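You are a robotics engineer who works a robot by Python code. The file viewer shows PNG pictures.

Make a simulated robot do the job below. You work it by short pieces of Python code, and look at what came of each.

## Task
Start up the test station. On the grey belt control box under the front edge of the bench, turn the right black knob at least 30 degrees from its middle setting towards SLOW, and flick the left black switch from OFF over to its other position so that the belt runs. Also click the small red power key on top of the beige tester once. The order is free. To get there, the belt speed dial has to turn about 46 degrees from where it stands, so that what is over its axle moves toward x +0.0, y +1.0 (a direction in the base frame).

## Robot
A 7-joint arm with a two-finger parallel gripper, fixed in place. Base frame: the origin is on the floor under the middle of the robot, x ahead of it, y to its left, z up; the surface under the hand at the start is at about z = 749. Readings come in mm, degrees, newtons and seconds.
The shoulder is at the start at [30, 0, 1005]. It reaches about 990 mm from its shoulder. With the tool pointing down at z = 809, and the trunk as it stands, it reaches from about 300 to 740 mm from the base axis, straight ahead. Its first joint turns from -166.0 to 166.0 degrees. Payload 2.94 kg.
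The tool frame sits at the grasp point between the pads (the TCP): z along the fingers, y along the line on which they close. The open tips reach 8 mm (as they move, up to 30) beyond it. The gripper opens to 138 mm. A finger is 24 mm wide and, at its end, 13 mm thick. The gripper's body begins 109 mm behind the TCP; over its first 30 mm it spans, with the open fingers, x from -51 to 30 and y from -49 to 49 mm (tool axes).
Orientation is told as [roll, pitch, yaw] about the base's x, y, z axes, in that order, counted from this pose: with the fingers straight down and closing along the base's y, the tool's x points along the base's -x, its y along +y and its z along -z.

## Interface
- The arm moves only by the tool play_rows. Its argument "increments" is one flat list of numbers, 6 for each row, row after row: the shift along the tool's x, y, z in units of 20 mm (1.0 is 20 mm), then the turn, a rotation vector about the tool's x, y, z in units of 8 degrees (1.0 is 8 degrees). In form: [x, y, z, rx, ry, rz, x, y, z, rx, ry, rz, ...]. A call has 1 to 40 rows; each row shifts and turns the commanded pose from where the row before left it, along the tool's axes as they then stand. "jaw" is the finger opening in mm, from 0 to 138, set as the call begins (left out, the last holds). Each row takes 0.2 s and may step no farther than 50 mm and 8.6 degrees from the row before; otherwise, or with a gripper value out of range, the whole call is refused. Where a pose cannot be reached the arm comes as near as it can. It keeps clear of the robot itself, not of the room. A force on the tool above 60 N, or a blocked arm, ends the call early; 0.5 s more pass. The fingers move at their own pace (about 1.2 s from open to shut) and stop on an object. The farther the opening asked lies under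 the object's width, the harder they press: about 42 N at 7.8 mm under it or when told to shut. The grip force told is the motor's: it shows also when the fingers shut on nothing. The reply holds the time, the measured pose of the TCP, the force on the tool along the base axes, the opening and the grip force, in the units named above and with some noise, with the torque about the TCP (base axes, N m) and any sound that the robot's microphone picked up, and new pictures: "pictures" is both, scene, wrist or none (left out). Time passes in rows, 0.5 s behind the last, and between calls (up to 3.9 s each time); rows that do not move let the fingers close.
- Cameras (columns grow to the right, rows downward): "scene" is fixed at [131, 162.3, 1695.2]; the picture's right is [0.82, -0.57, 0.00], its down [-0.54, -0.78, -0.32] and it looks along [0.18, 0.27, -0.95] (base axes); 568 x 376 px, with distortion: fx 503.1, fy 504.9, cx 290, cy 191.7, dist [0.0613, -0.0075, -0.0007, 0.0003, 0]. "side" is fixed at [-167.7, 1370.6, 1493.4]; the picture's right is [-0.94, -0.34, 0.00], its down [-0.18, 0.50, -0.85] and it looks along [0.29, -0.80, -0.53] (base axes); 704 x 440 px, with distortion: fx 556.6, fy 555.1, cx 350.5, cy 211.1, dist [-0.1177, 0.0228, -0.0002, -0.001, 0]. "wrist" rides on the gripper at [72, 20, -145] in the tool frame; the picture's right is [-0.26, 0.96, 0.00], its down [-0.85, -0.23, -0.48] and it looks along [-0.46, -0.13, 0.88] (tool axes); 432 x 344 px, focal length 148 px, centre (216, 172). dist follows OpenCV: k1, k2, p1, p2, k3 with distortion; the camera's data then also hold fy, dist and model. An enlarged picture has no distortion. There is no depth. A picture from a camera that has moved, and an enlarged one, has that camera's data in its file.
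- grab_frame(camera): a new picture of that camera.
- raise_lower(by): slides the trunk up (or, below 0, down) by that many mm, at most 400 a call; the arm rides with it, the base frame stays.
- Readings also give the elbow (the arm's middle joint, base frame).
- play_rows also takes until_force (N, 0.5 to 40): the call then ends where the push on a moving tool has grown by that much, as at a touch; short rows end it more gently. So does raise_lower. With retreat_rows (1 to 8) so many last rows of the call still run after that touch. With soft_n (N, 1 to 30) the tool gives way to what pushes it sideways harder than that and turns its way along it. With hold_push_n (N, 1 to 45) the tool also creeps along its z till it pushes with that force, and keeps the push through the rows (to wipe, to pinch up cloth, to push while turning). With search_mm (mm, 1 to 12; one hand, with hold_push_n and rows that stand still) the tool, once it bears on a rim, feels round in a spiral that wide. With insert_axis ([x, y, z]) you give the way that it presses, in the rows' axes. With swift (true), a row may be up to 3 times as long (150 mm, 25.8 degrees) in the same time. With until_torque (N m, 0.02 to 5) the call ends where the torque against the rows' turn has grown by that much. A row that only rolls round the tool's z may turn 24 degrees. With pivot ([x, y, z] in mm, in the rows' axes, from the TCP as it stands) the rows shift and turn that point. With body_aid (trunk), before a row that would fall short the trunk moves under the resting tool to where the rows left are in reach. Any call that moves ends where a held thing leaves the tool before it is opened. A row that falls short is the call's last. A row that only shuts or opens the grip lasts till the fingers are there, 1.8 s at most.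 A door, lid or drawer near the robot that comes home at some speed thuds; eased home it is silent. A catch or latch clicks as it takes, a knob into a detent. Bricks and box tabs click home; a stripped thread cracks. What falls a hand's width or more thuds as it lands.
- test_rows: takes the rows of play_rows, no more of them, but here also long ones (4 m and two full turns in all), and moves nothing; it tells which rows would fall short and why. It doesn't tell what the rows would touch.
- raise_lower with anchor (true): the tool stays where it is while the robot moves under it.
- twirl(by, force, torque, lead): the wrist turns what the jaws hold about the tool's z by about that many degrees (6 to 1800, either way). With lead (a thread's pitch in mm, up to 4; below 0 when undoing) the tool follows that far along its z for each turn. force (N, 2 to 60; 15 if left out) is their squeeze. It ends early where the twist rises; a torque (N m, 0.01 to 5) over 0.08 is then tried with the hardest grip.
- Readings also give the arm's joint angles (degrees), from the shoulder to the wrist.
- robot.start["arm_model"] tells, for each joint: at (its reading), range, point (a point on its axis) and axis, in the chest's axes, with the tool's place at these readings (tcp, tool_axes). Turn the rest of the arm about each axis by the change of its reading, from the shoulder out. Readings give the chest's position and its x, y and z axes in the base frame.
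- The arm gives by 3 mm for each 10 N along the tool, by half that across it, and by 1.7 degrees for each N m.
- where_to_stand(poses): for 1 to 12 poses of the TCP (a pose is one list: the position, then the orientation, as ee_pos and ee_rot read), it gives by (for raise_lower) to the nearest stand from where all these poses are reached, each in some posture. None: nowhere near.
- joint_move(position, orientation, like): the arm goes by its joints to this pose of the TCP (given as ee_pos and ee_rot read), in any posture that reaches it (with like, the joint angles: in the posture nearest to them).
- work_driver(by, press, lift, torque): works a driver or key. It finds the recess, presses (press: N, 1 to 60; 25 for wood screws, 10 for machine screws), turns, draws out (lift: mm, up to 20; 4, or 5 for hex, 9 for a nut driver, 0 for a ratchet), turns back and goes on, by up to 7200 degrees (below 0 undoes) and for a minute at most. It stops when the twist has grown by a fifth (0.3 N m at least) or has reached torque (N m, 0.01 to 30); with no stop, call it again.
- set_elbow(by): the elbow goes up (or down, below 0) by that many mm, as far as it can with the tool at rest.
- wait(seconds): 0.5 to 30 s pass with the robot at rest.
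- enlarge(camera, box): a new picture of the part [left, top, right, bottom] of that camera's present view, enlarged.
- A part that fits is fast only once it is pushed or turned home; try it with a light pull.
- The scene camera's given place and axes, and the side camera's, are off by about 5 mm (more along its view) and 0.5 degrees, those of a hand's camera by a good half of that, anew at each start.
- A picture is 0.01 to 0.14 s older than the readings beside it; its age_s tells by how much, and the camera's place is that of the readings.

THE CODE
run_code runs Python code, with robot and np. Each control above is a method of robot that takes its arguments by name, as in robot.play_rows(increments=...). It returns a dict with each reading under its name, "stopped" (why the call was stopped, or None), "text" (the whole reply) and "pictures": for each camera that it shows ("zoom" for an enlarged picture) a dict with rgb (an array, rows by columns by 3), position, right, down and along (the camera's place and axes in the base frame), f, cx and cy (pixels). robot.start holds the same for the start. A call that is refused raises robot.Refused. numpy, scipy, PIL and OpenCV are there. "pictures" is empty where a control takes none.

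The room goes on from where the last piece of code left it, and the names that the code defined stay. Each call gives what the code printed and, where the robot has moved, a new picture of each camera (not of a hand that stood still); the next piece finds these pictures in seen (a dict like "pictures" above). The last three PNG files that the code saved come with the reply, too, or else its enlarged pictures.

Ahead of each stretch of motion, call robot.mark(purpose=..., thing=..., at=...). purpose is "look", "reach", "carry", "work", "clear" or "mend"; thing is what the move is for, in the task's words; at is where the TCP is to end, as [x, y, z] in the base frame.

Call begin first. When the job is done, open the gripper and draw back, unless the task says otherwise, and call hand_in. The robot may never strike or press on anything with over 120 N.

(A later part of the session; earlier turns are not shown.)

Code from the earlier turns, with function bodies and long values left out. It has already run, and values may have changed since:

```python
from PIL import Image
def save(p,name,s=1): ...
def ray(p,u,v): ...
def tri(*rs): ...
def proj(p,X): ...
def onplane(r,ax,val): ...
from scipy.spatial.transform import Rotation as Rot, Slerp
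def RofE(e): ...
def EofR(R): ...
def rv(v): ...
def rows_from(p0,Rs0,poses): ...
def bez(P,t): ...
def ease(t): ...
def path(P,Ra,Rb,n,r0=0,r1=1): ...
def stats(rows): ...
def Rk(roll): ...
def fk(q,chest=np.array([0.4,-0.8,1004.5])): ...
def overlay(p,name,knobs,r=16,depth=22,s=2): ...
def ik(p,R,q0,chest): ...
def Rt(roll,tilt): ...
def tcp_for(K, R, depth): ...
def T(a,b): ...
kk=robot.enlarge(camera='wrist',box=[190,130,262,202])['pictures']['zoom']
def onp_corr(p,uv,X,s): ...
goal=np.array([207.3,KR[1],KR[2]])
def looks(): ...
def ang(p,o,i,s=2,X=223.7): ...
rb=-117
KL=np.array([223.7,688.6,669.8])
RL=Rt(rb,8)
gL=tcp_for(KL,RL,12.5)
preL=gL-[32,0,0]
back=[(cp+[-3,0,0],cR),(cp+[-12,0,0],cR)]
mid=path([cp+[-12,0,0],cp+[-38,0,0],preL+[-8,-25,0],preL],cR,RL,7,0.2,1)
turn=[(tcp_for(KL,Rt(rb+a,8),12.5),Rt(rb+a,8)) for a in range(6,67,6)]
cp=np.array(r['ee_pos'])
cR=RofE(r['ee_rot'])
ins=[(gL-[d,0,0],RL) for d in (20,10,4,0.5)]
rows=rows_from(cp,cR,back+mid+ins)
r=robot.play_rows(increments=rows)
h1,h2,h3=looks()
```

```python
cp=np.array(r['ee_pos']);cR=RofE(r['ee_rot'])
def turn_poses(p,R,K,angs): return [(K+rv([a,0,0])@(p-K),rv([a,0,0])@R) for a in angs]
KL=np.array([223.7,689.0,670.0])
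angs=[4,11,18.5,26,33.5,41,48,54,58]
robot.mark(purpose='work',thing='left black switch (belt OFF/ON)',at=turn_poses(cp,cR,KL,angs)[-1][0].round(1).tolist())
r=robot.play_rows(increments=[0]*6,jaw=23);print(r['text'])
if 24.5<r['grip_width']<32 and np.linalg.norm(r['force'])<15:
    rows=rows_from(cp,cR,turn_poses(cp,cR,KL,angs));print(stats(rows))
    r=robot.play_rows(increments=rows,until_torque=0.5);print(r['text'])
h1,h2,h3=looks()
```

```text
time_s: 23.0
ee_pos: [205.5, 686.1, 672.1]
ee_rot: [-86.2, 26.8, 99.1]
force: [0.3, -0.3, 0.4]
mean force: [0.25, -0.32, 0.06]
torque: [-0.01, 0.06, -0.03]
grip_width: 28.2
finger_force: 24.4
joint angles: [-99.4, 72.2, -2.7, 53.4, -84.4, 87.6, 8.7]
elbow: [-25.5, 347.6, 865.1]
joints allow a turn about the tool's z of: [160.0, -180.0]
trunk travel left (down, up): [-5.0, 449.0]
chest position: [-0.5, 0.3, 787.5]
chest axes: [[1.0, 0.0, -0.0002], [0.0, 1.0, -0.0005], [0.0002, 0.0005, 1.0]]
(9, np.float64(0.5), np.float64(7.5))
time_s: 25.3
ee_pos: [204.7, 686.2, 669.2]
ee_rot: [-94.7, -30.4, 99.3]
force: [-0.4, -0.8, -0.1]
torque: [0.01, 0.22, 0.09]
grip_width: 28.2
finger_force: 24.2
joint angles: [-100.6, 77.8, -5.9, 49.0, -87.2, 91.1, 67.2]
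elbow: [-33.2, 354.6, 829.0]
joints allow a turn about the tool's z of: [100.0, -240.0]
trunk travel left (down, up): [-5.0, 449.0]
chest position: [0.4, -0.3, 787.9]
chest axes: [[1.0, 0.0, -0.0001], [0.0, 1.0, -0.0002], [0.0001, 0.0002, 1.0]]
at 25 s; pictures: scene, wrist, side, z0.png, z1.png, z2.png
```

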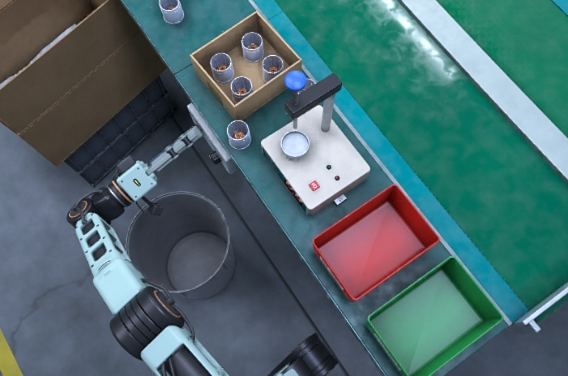

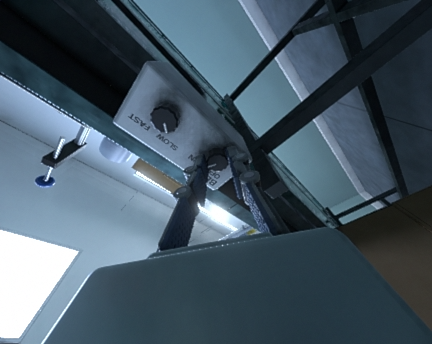

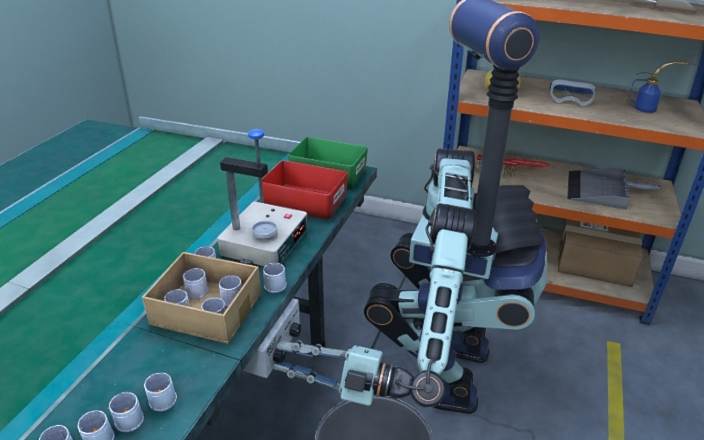

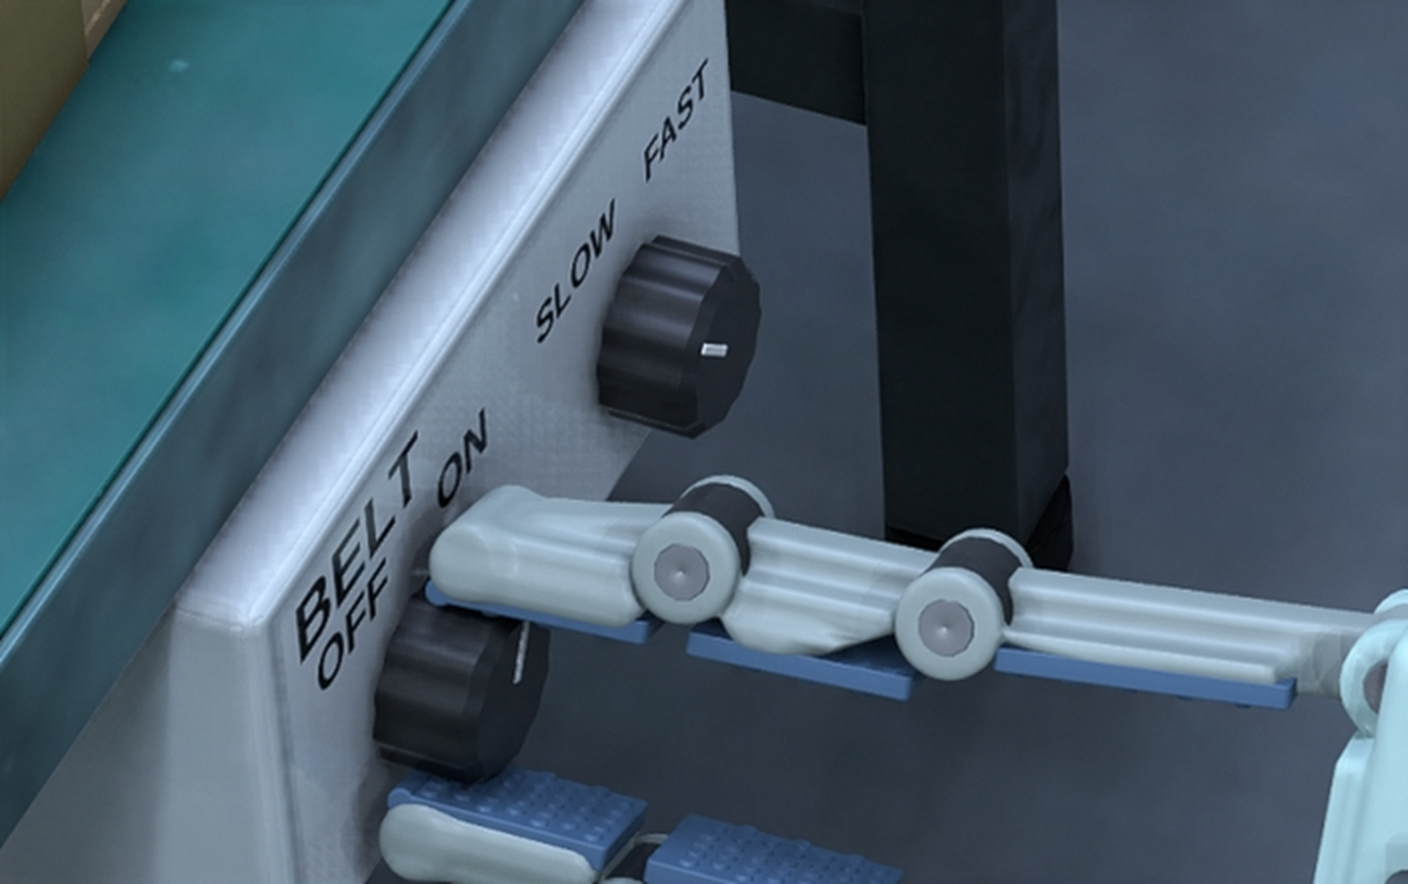

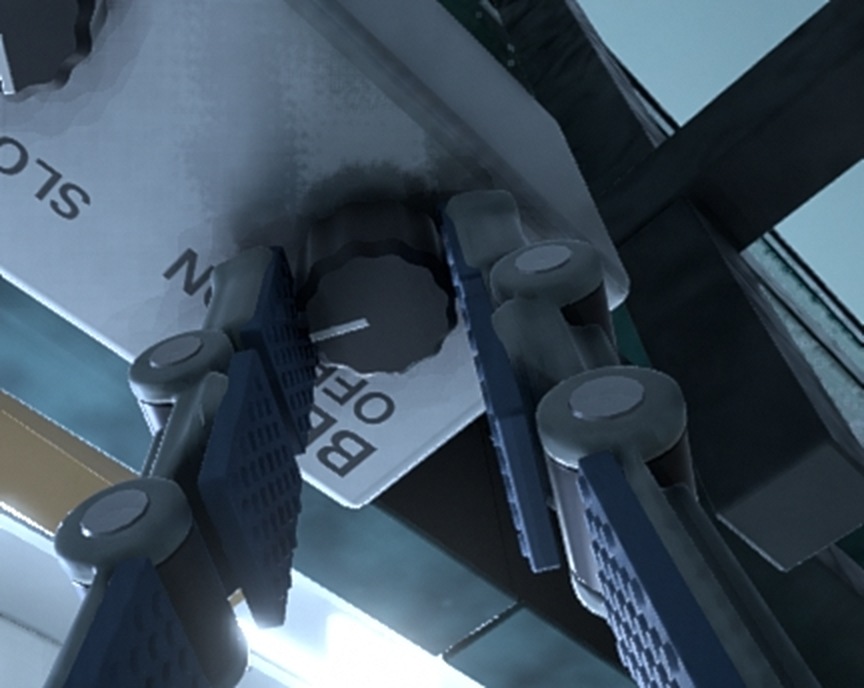

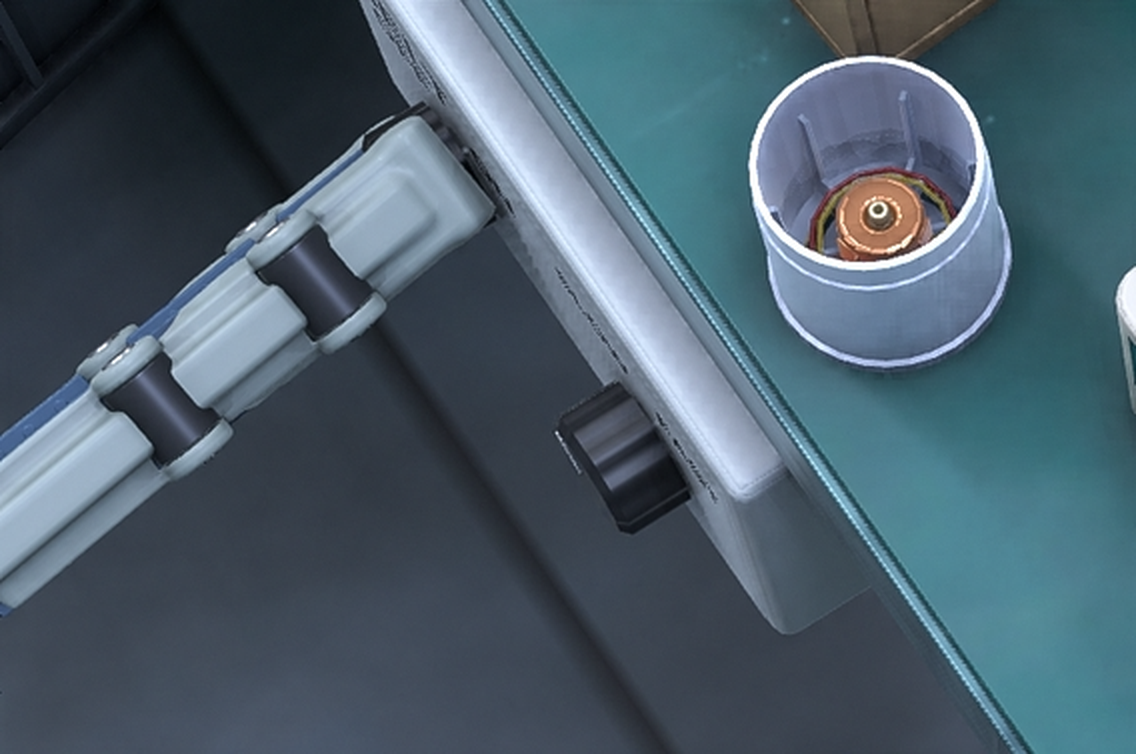

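```python
print('L now',ang(h2,(312,337),(368,322)),ang(h1,(526,622),(517,682)),'R side',ang(h1,(702,350),(727,350)))
import cv2
s0=robot.start['pictures']['scene']['rgb'].astype(float);s1=seen['scene']['rgb'].astype(float)
d0=robot.start['pictures']['side']['rgb'].astype(float);d1=seen['side']['rgb'].astype(float)
Image.fromarray(np.clip(128+4*(d1-d0),0,255).astype('uint8')).resize((1408,880)).save('d0.png')
b1=robot.enlarge(camera='scene',box=[330,0,568,260])['pictures']['zoom'];save(b1,'b1.png',2)
b2=robot.enlarge(camera='side',box=[0,110,300,400])['pictures']['zoom'];save(b2,'b2.png',2)
```

```text
L now (-29.5, array([223.7, 685. , 682. ]), array([223.7, 689.9, 673.3])) (-27.0, array([223.7, 684.7, 678.2]), array([223.7, 689. , 669.9])) R side (47.5, array([223.7, 622.8, 676.6]), array([223.7, 614.5, 669. ]))
at 25 s; pictures: d0.png, b1.png, b2.png
```

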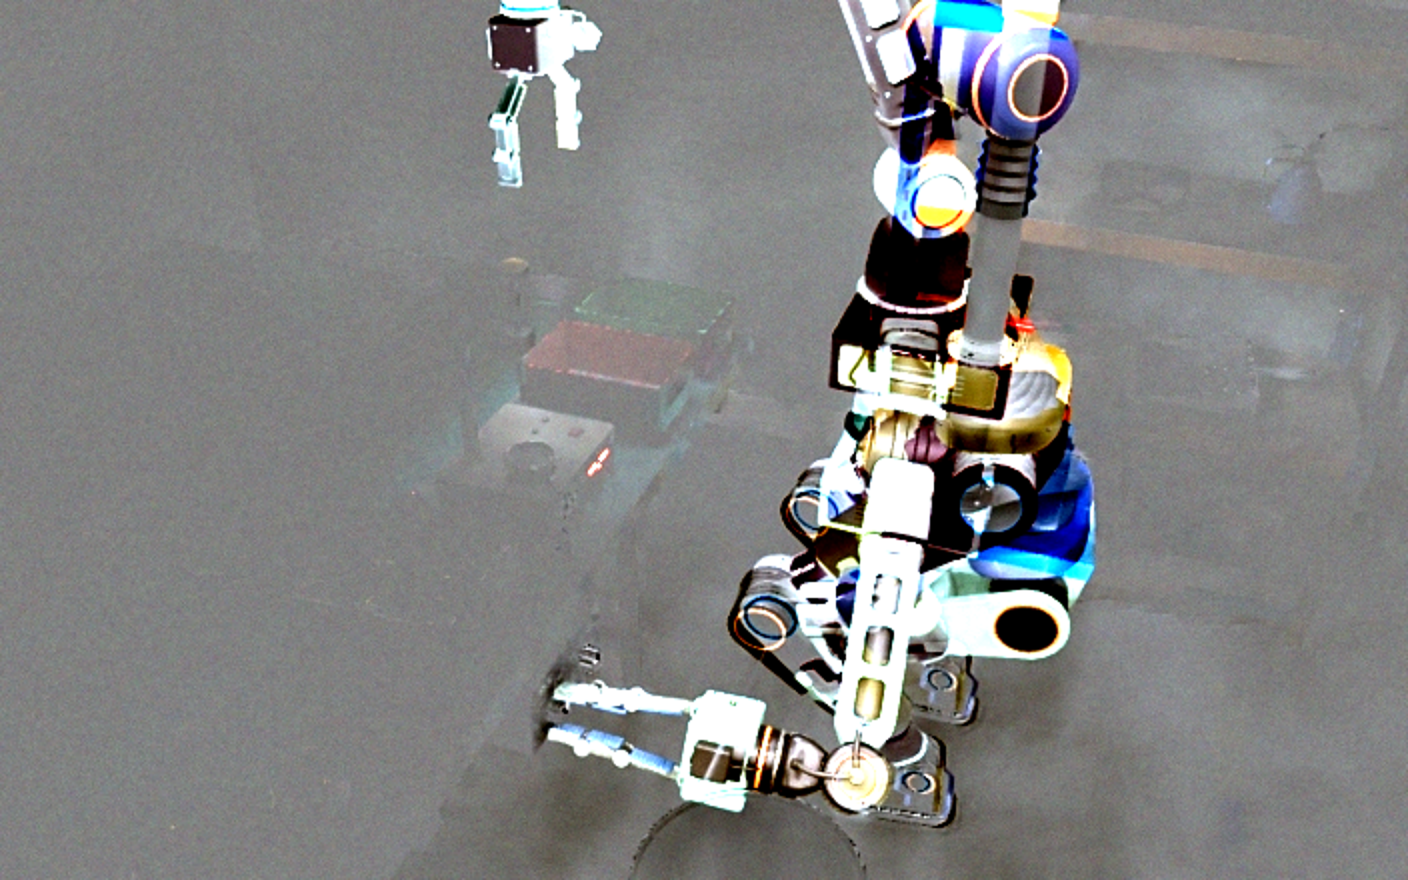

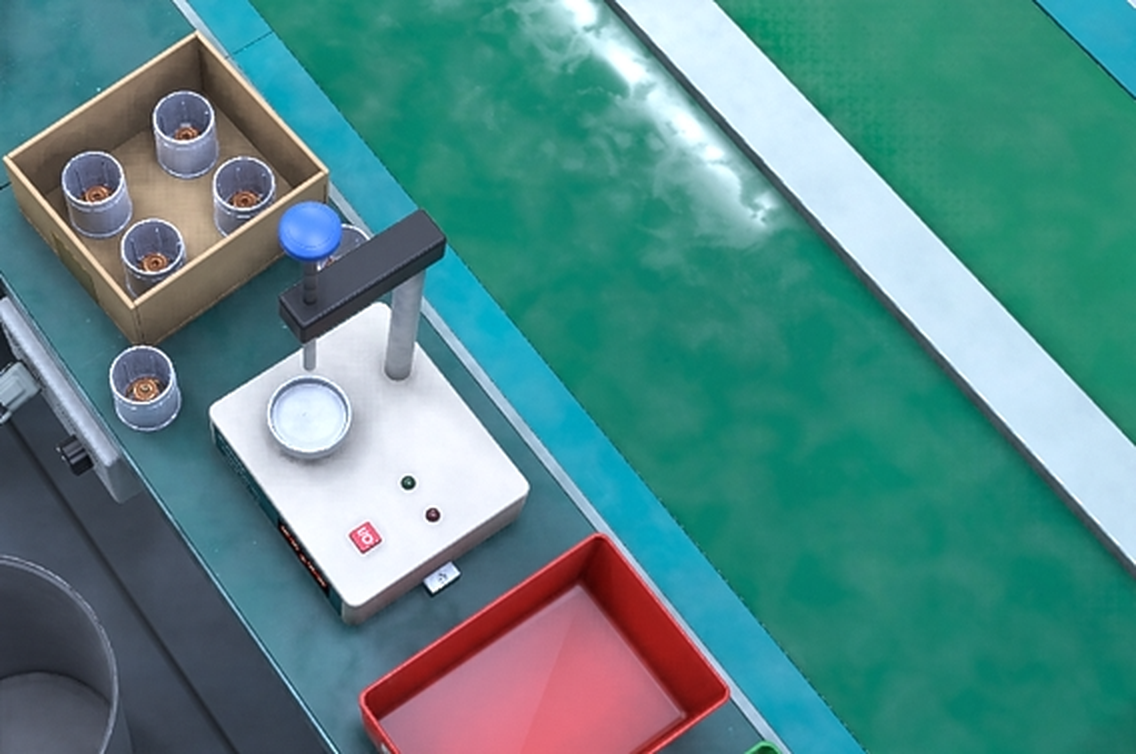

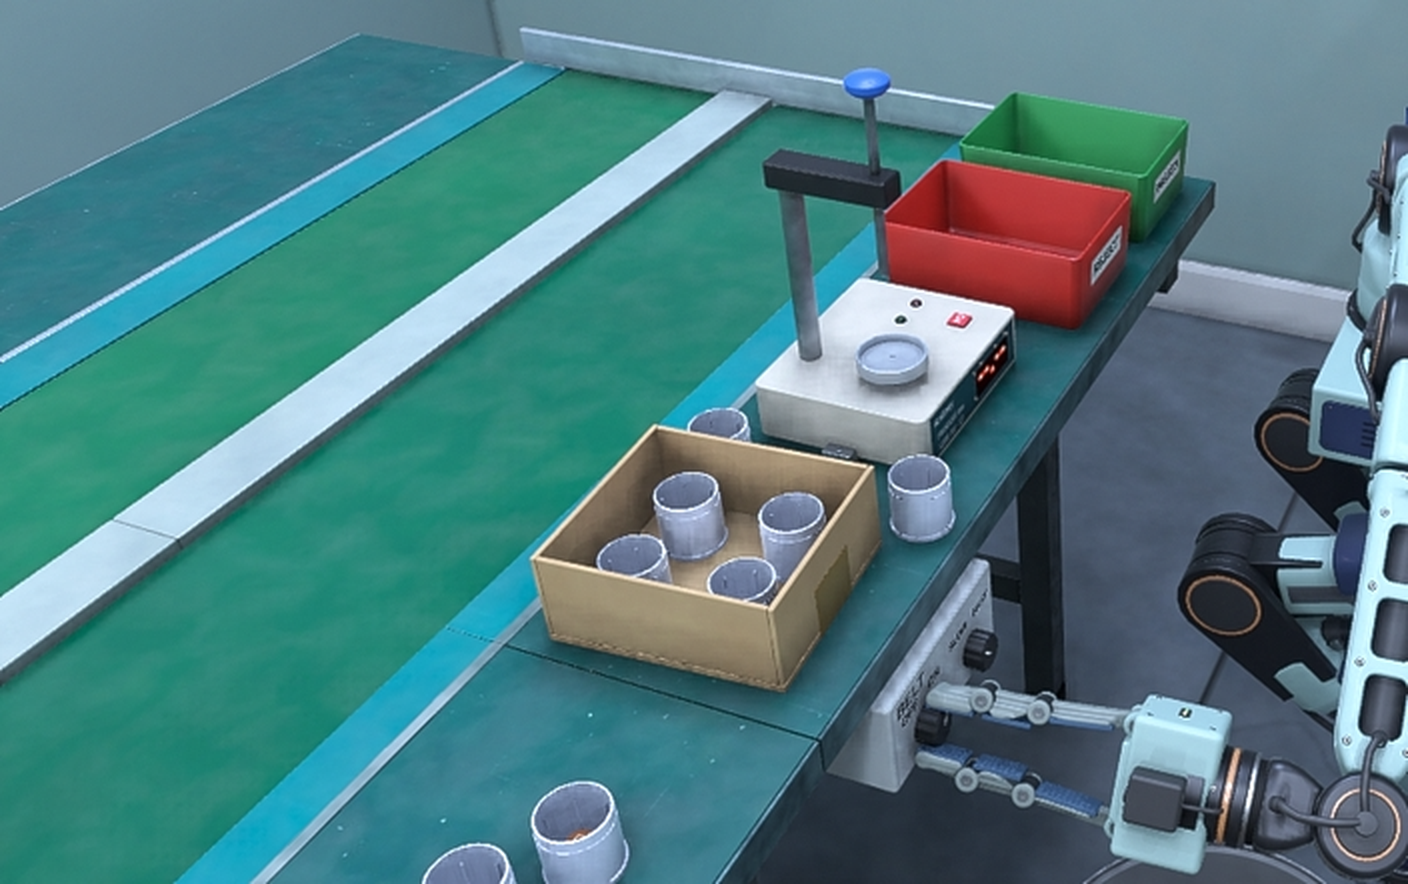

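```python
cp=np.array(r['ee_pos']);cR=RofE(r['ee_rot'])
ps=turn_poses(cp,cR,KL,np.arange(1,9)*1.5)
robot.mark(purpose='work',thing='left black switch (belt OFF/ON)',at=ps[-1][0].round(1).tolist())
rows=rows_from(cp,cR,ps)
t=robot.test_rows(increments=rows)['text'];print(t)
r=robot.play_rows(increments=rows,until_torque=0.15);print(r['text'])
print('turned',np.degrees(Rot.from_matrix(RofE(r['ee_rot'])@cR.T).as_rotvec()).round(1))
h1,h2,h3=looks()
```

```text
every row is in reach
time_s: 26.4
ee_pos: [204.6, 686.5, 669.2]
ee_rot: [-95.1, -33.0, 99.4]
force: [0.8, 0.0, 0.1]
torque: [0.01, -0.06, 0.02]
grip_width: 28.2
finger_force: 24.4
joint angles: [-100.7, 78.3, -6.1, 48.2, -87.1, 91.4, 69.4]
elbow: [-34.8, 354.8, 825.1]
joints allow a turn about the tool's z of: [100.0, -240.0]
trunk travel left (down, up): [-8.0, 446.0]
chest position: [0.4, -0.4, 787.9]
chest axes: [[1.0, 0.0, 0.0], [0.0, 1.0, -0.0001], [0.0, 0.0001, 1.0]]
heard: click
stopped in row 4: the torque grew by the amount asked; the commanded pose is now the measured one
turned [ 2.6  0.1 -0.1]
at 26 s; pictures: scene, wrist, side, z0.png, z1.png, z2.png
```

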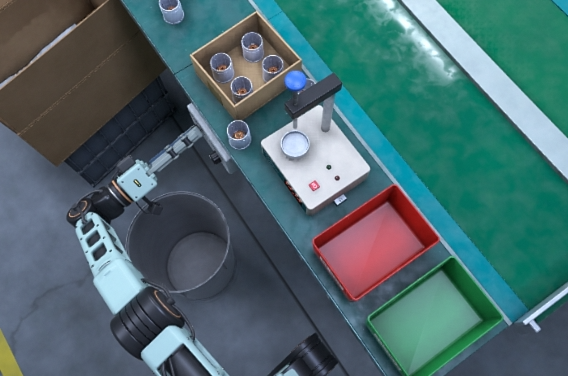

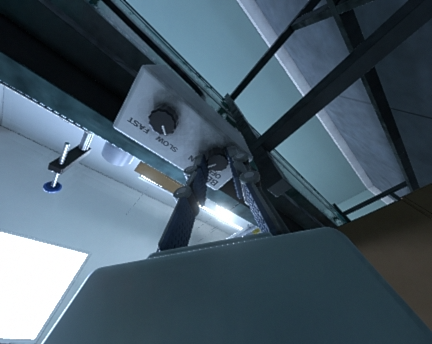

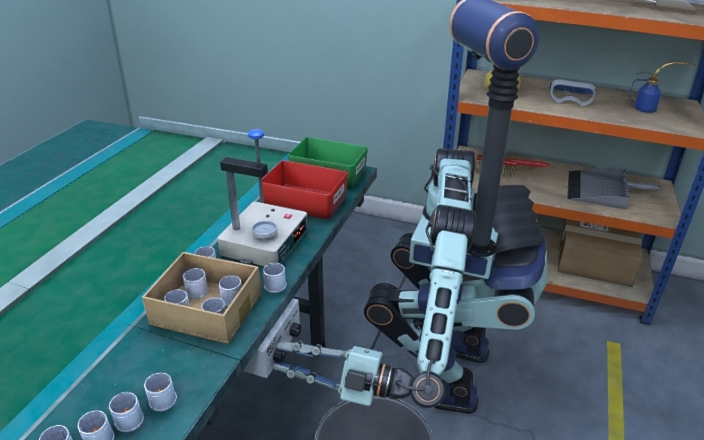

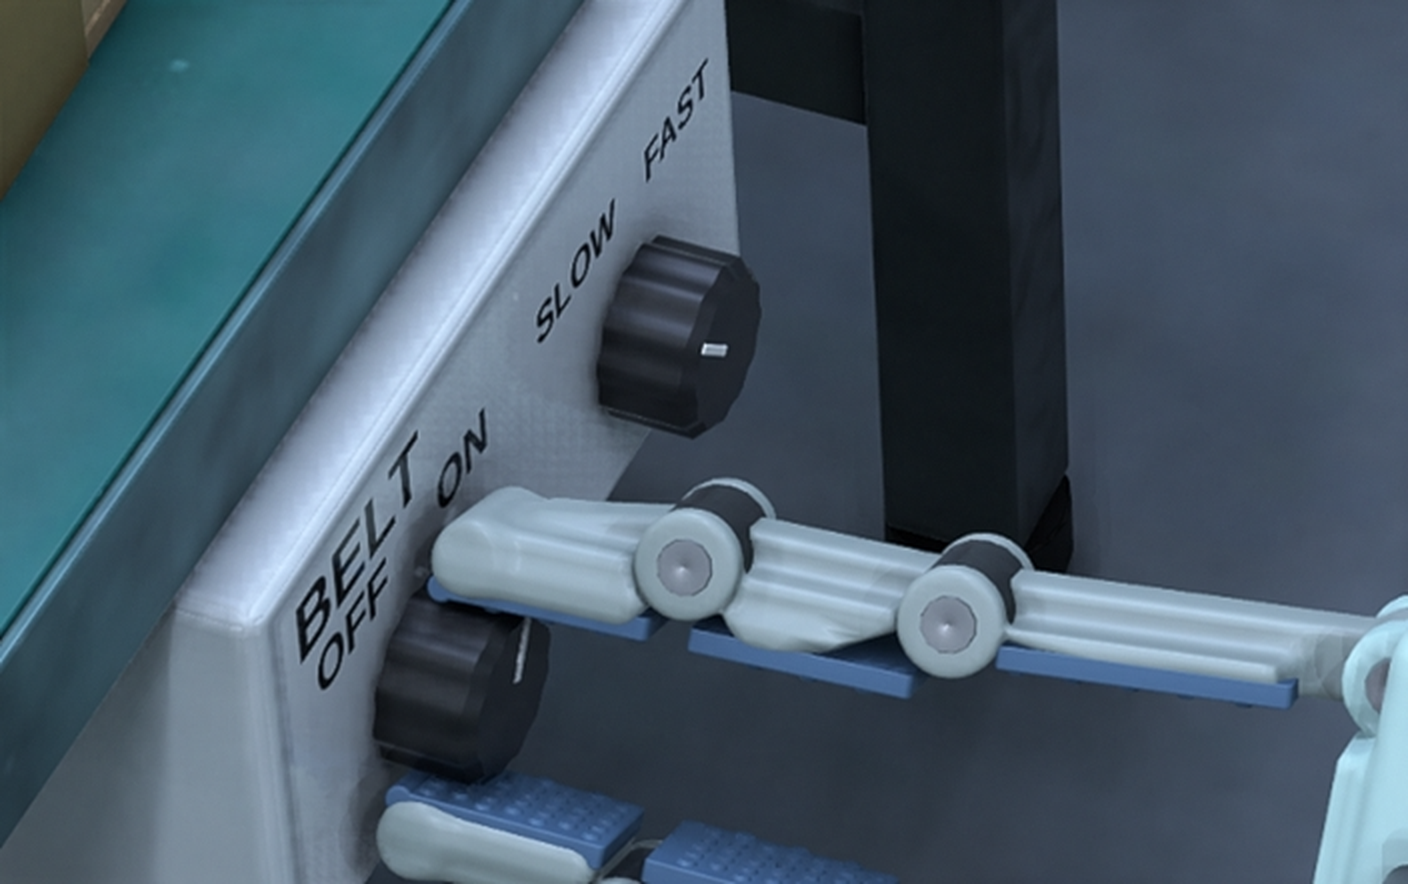

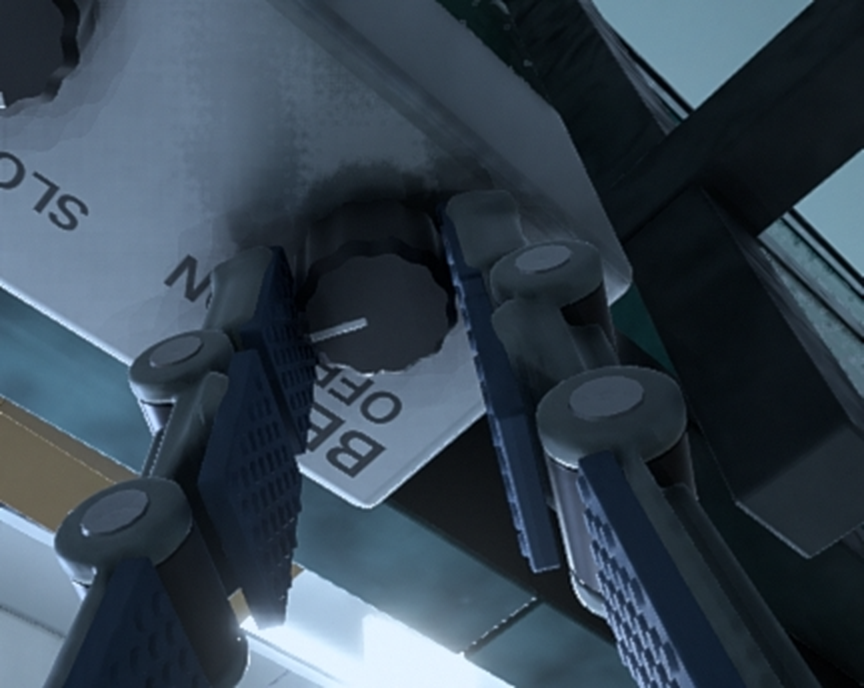

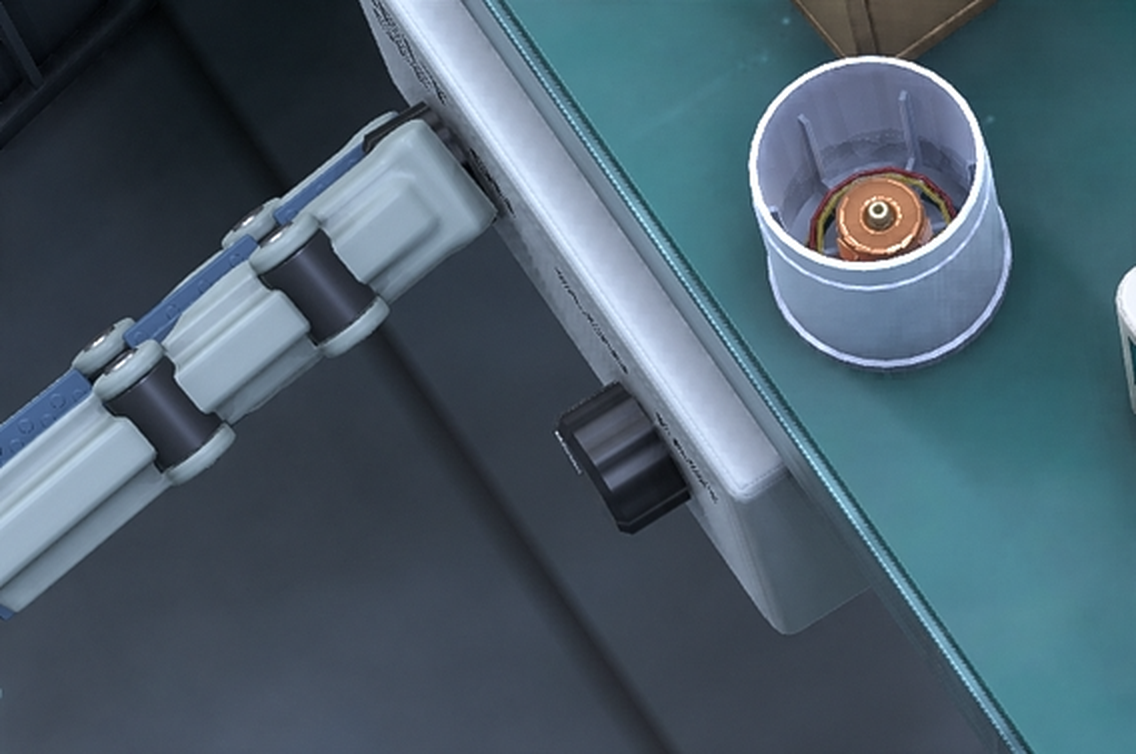

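```python
cp=np.array(r['ee_pos']);cR=RofE(r['ee_rot'])
end=np.array([150,650,680.])
Re=rv([0,0,6])@cR
pa=[(cp+[-4,0,0],cR)]+path([cp+[-4,0,0],cp+[-45,0,0],end],cR,Re,6,0.3,1)
rows=rows_from(cp,cR,pa);t=robot.test_rows(increments=rows)['text'];print(t,stats(rows))
assert 'every row' in t
robot.mark(purpose='clear',thing='left black switch (belt OFF/ON)',at=end.tolist())
r=robot.play_rows(increments=[0]*12+rows,jaw=90);print(r['text'])
h1=robot.enlarge(camera='side',box=[255,315,315,370])['pictures']['zoom']
h2=robot.enlarge(camera='wrist',box=[150,90,290,210])['pictures']['zoom']
h3=robot.enlarge(camera='side',box=[130,120,380,350])['pictures']['zoom']
for i,z in enumerate([h1,h2,h3]): save(z,f'z{i}.png',2)
```

```text
every row is in reach (7, np.float64(13.2), np.float64(1.7))
time_s: 30.0
ee_pos: [150.3, 649.2, 678.8]
ee_rot: [-95.4, -33.1, 105.5]
force: [0.2, 0.6, 0.2]
torque: [0.0, 0.0, 0.02]
grip_width: 89.6
finger_force: 0.1
joint angles: [-104.3, 67.8, -1.0, 69.6, -91.4, 93.6, 80.5]
elbow: [-52.7, 335.9, 889.9]
joints allow a turn about the tool's z of: [90.0, -100.0]
trunk travel left (down, up): [-8.0, 446.0]
chest position: [0.2, 0.7, 787.0]
chest axes: [[1.0, 0.0, 0.0], [0.0, 1.0, 0.0], [0.0, 0.0, 1.0]]
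at 30 s; pictures: scene, wrist, side, z0.png, z1.png, z2.png
```

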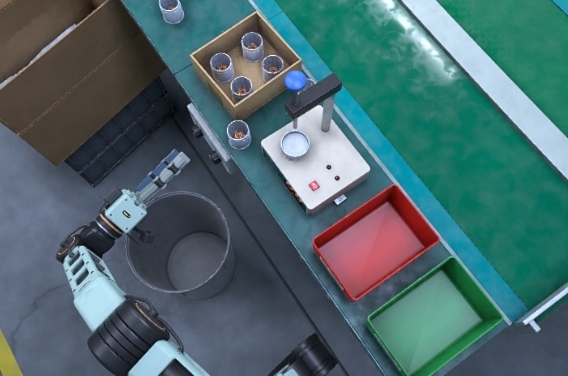

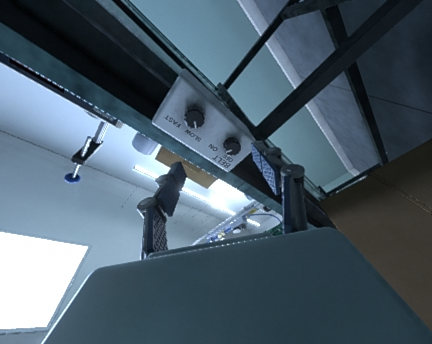

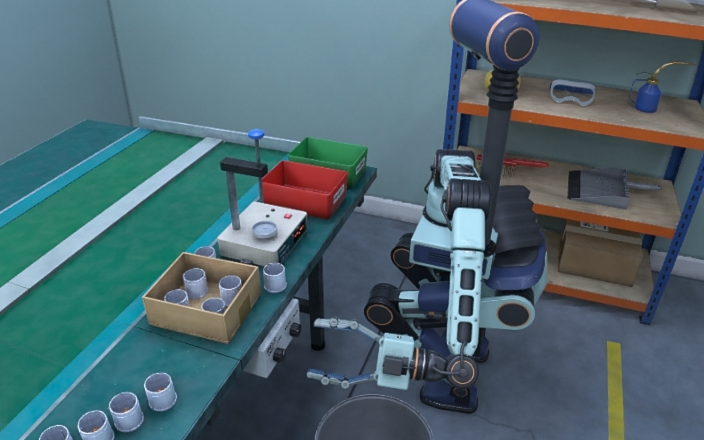

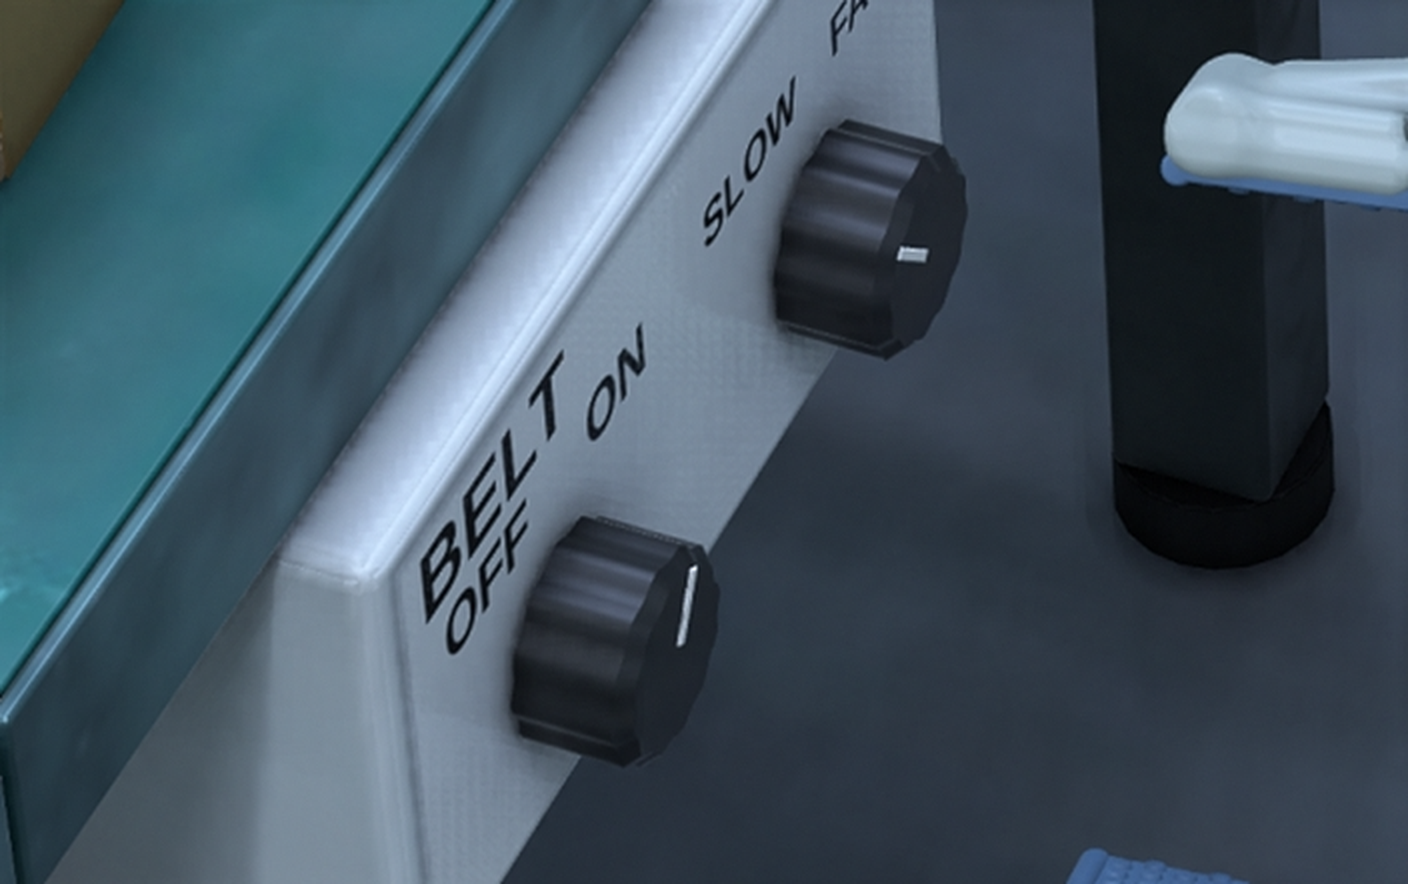

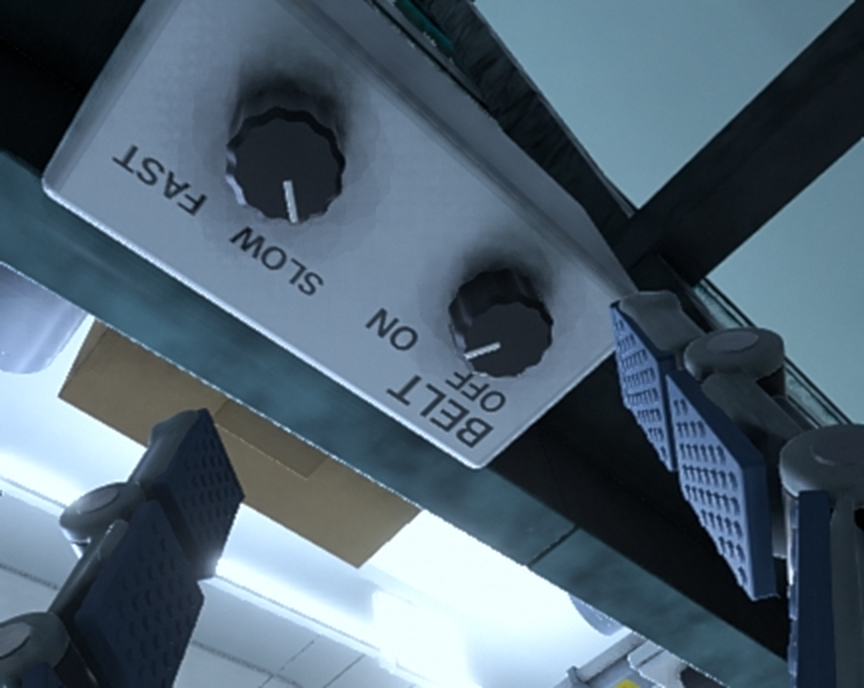

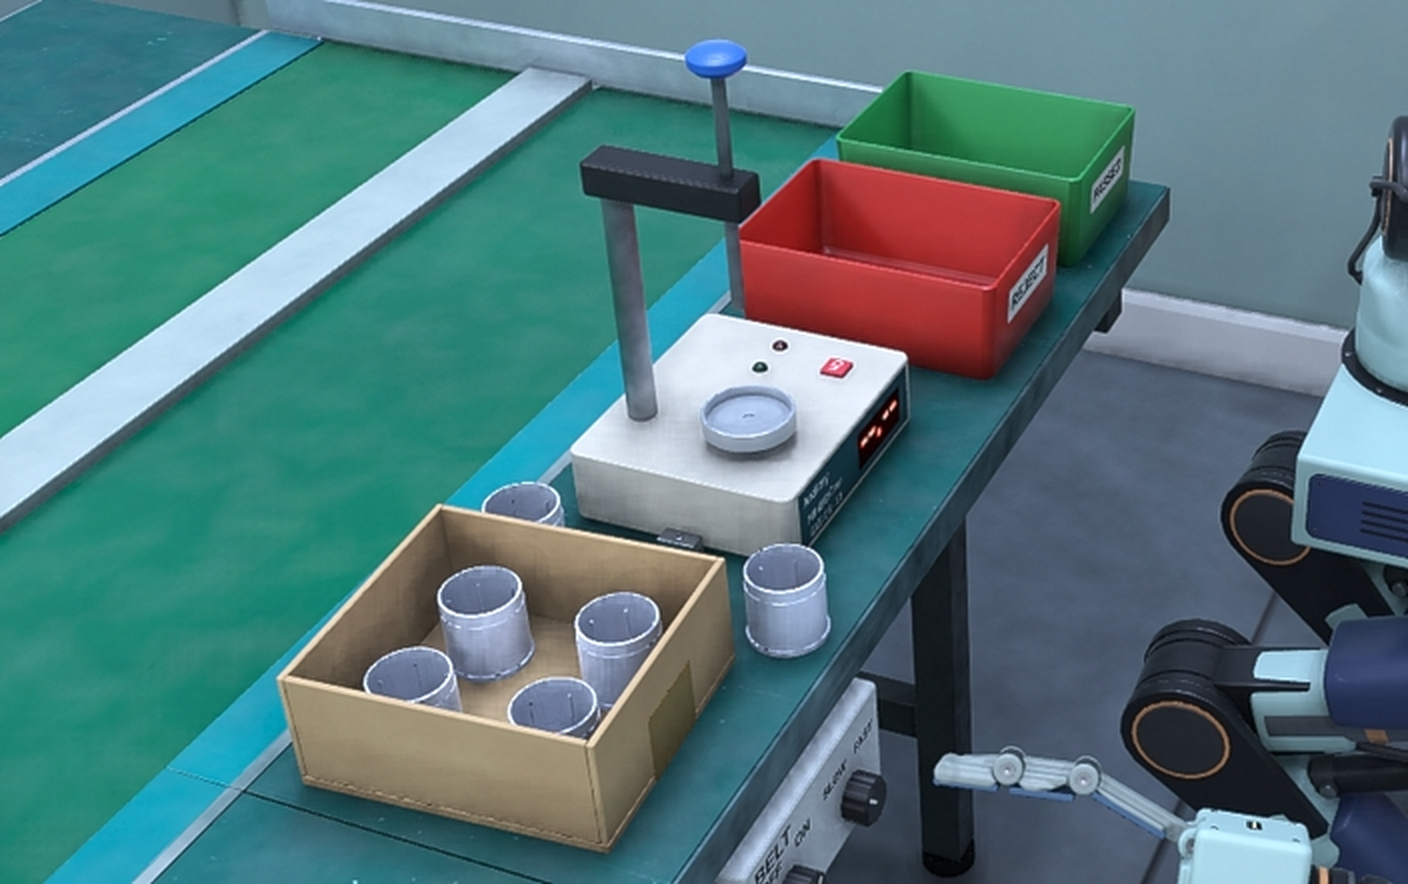

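```python
print('R',ang(h2,(294,221),(288,182)),'L',ang(h2,(467,357),(498,345)))
s1=seen['scene']['rgb'].astype(float)
Image.fromarray(np.clip(128+4*(s1-s0),0,255).astype('uint8')).resize((1136,752)).save('d0.png')
```

```text
R (45.1, array([223.7, 624.1, 680.8]), array([223.7, 617.3, 673.9])) L (-27.1, array([223.7, 685.5, 682.5]), array([223.7, 689.7, 674.3]))
at 30 s; pictures: d0.png
```

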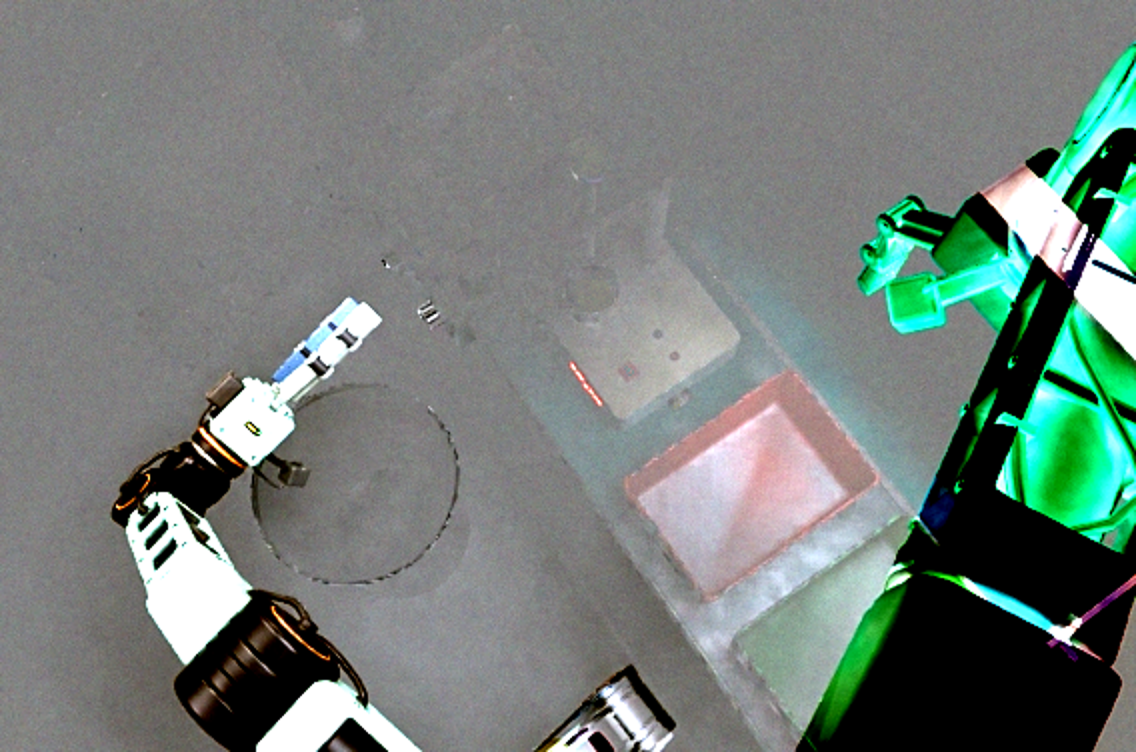

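Request:
hand_in()

```text
Handed in.
```

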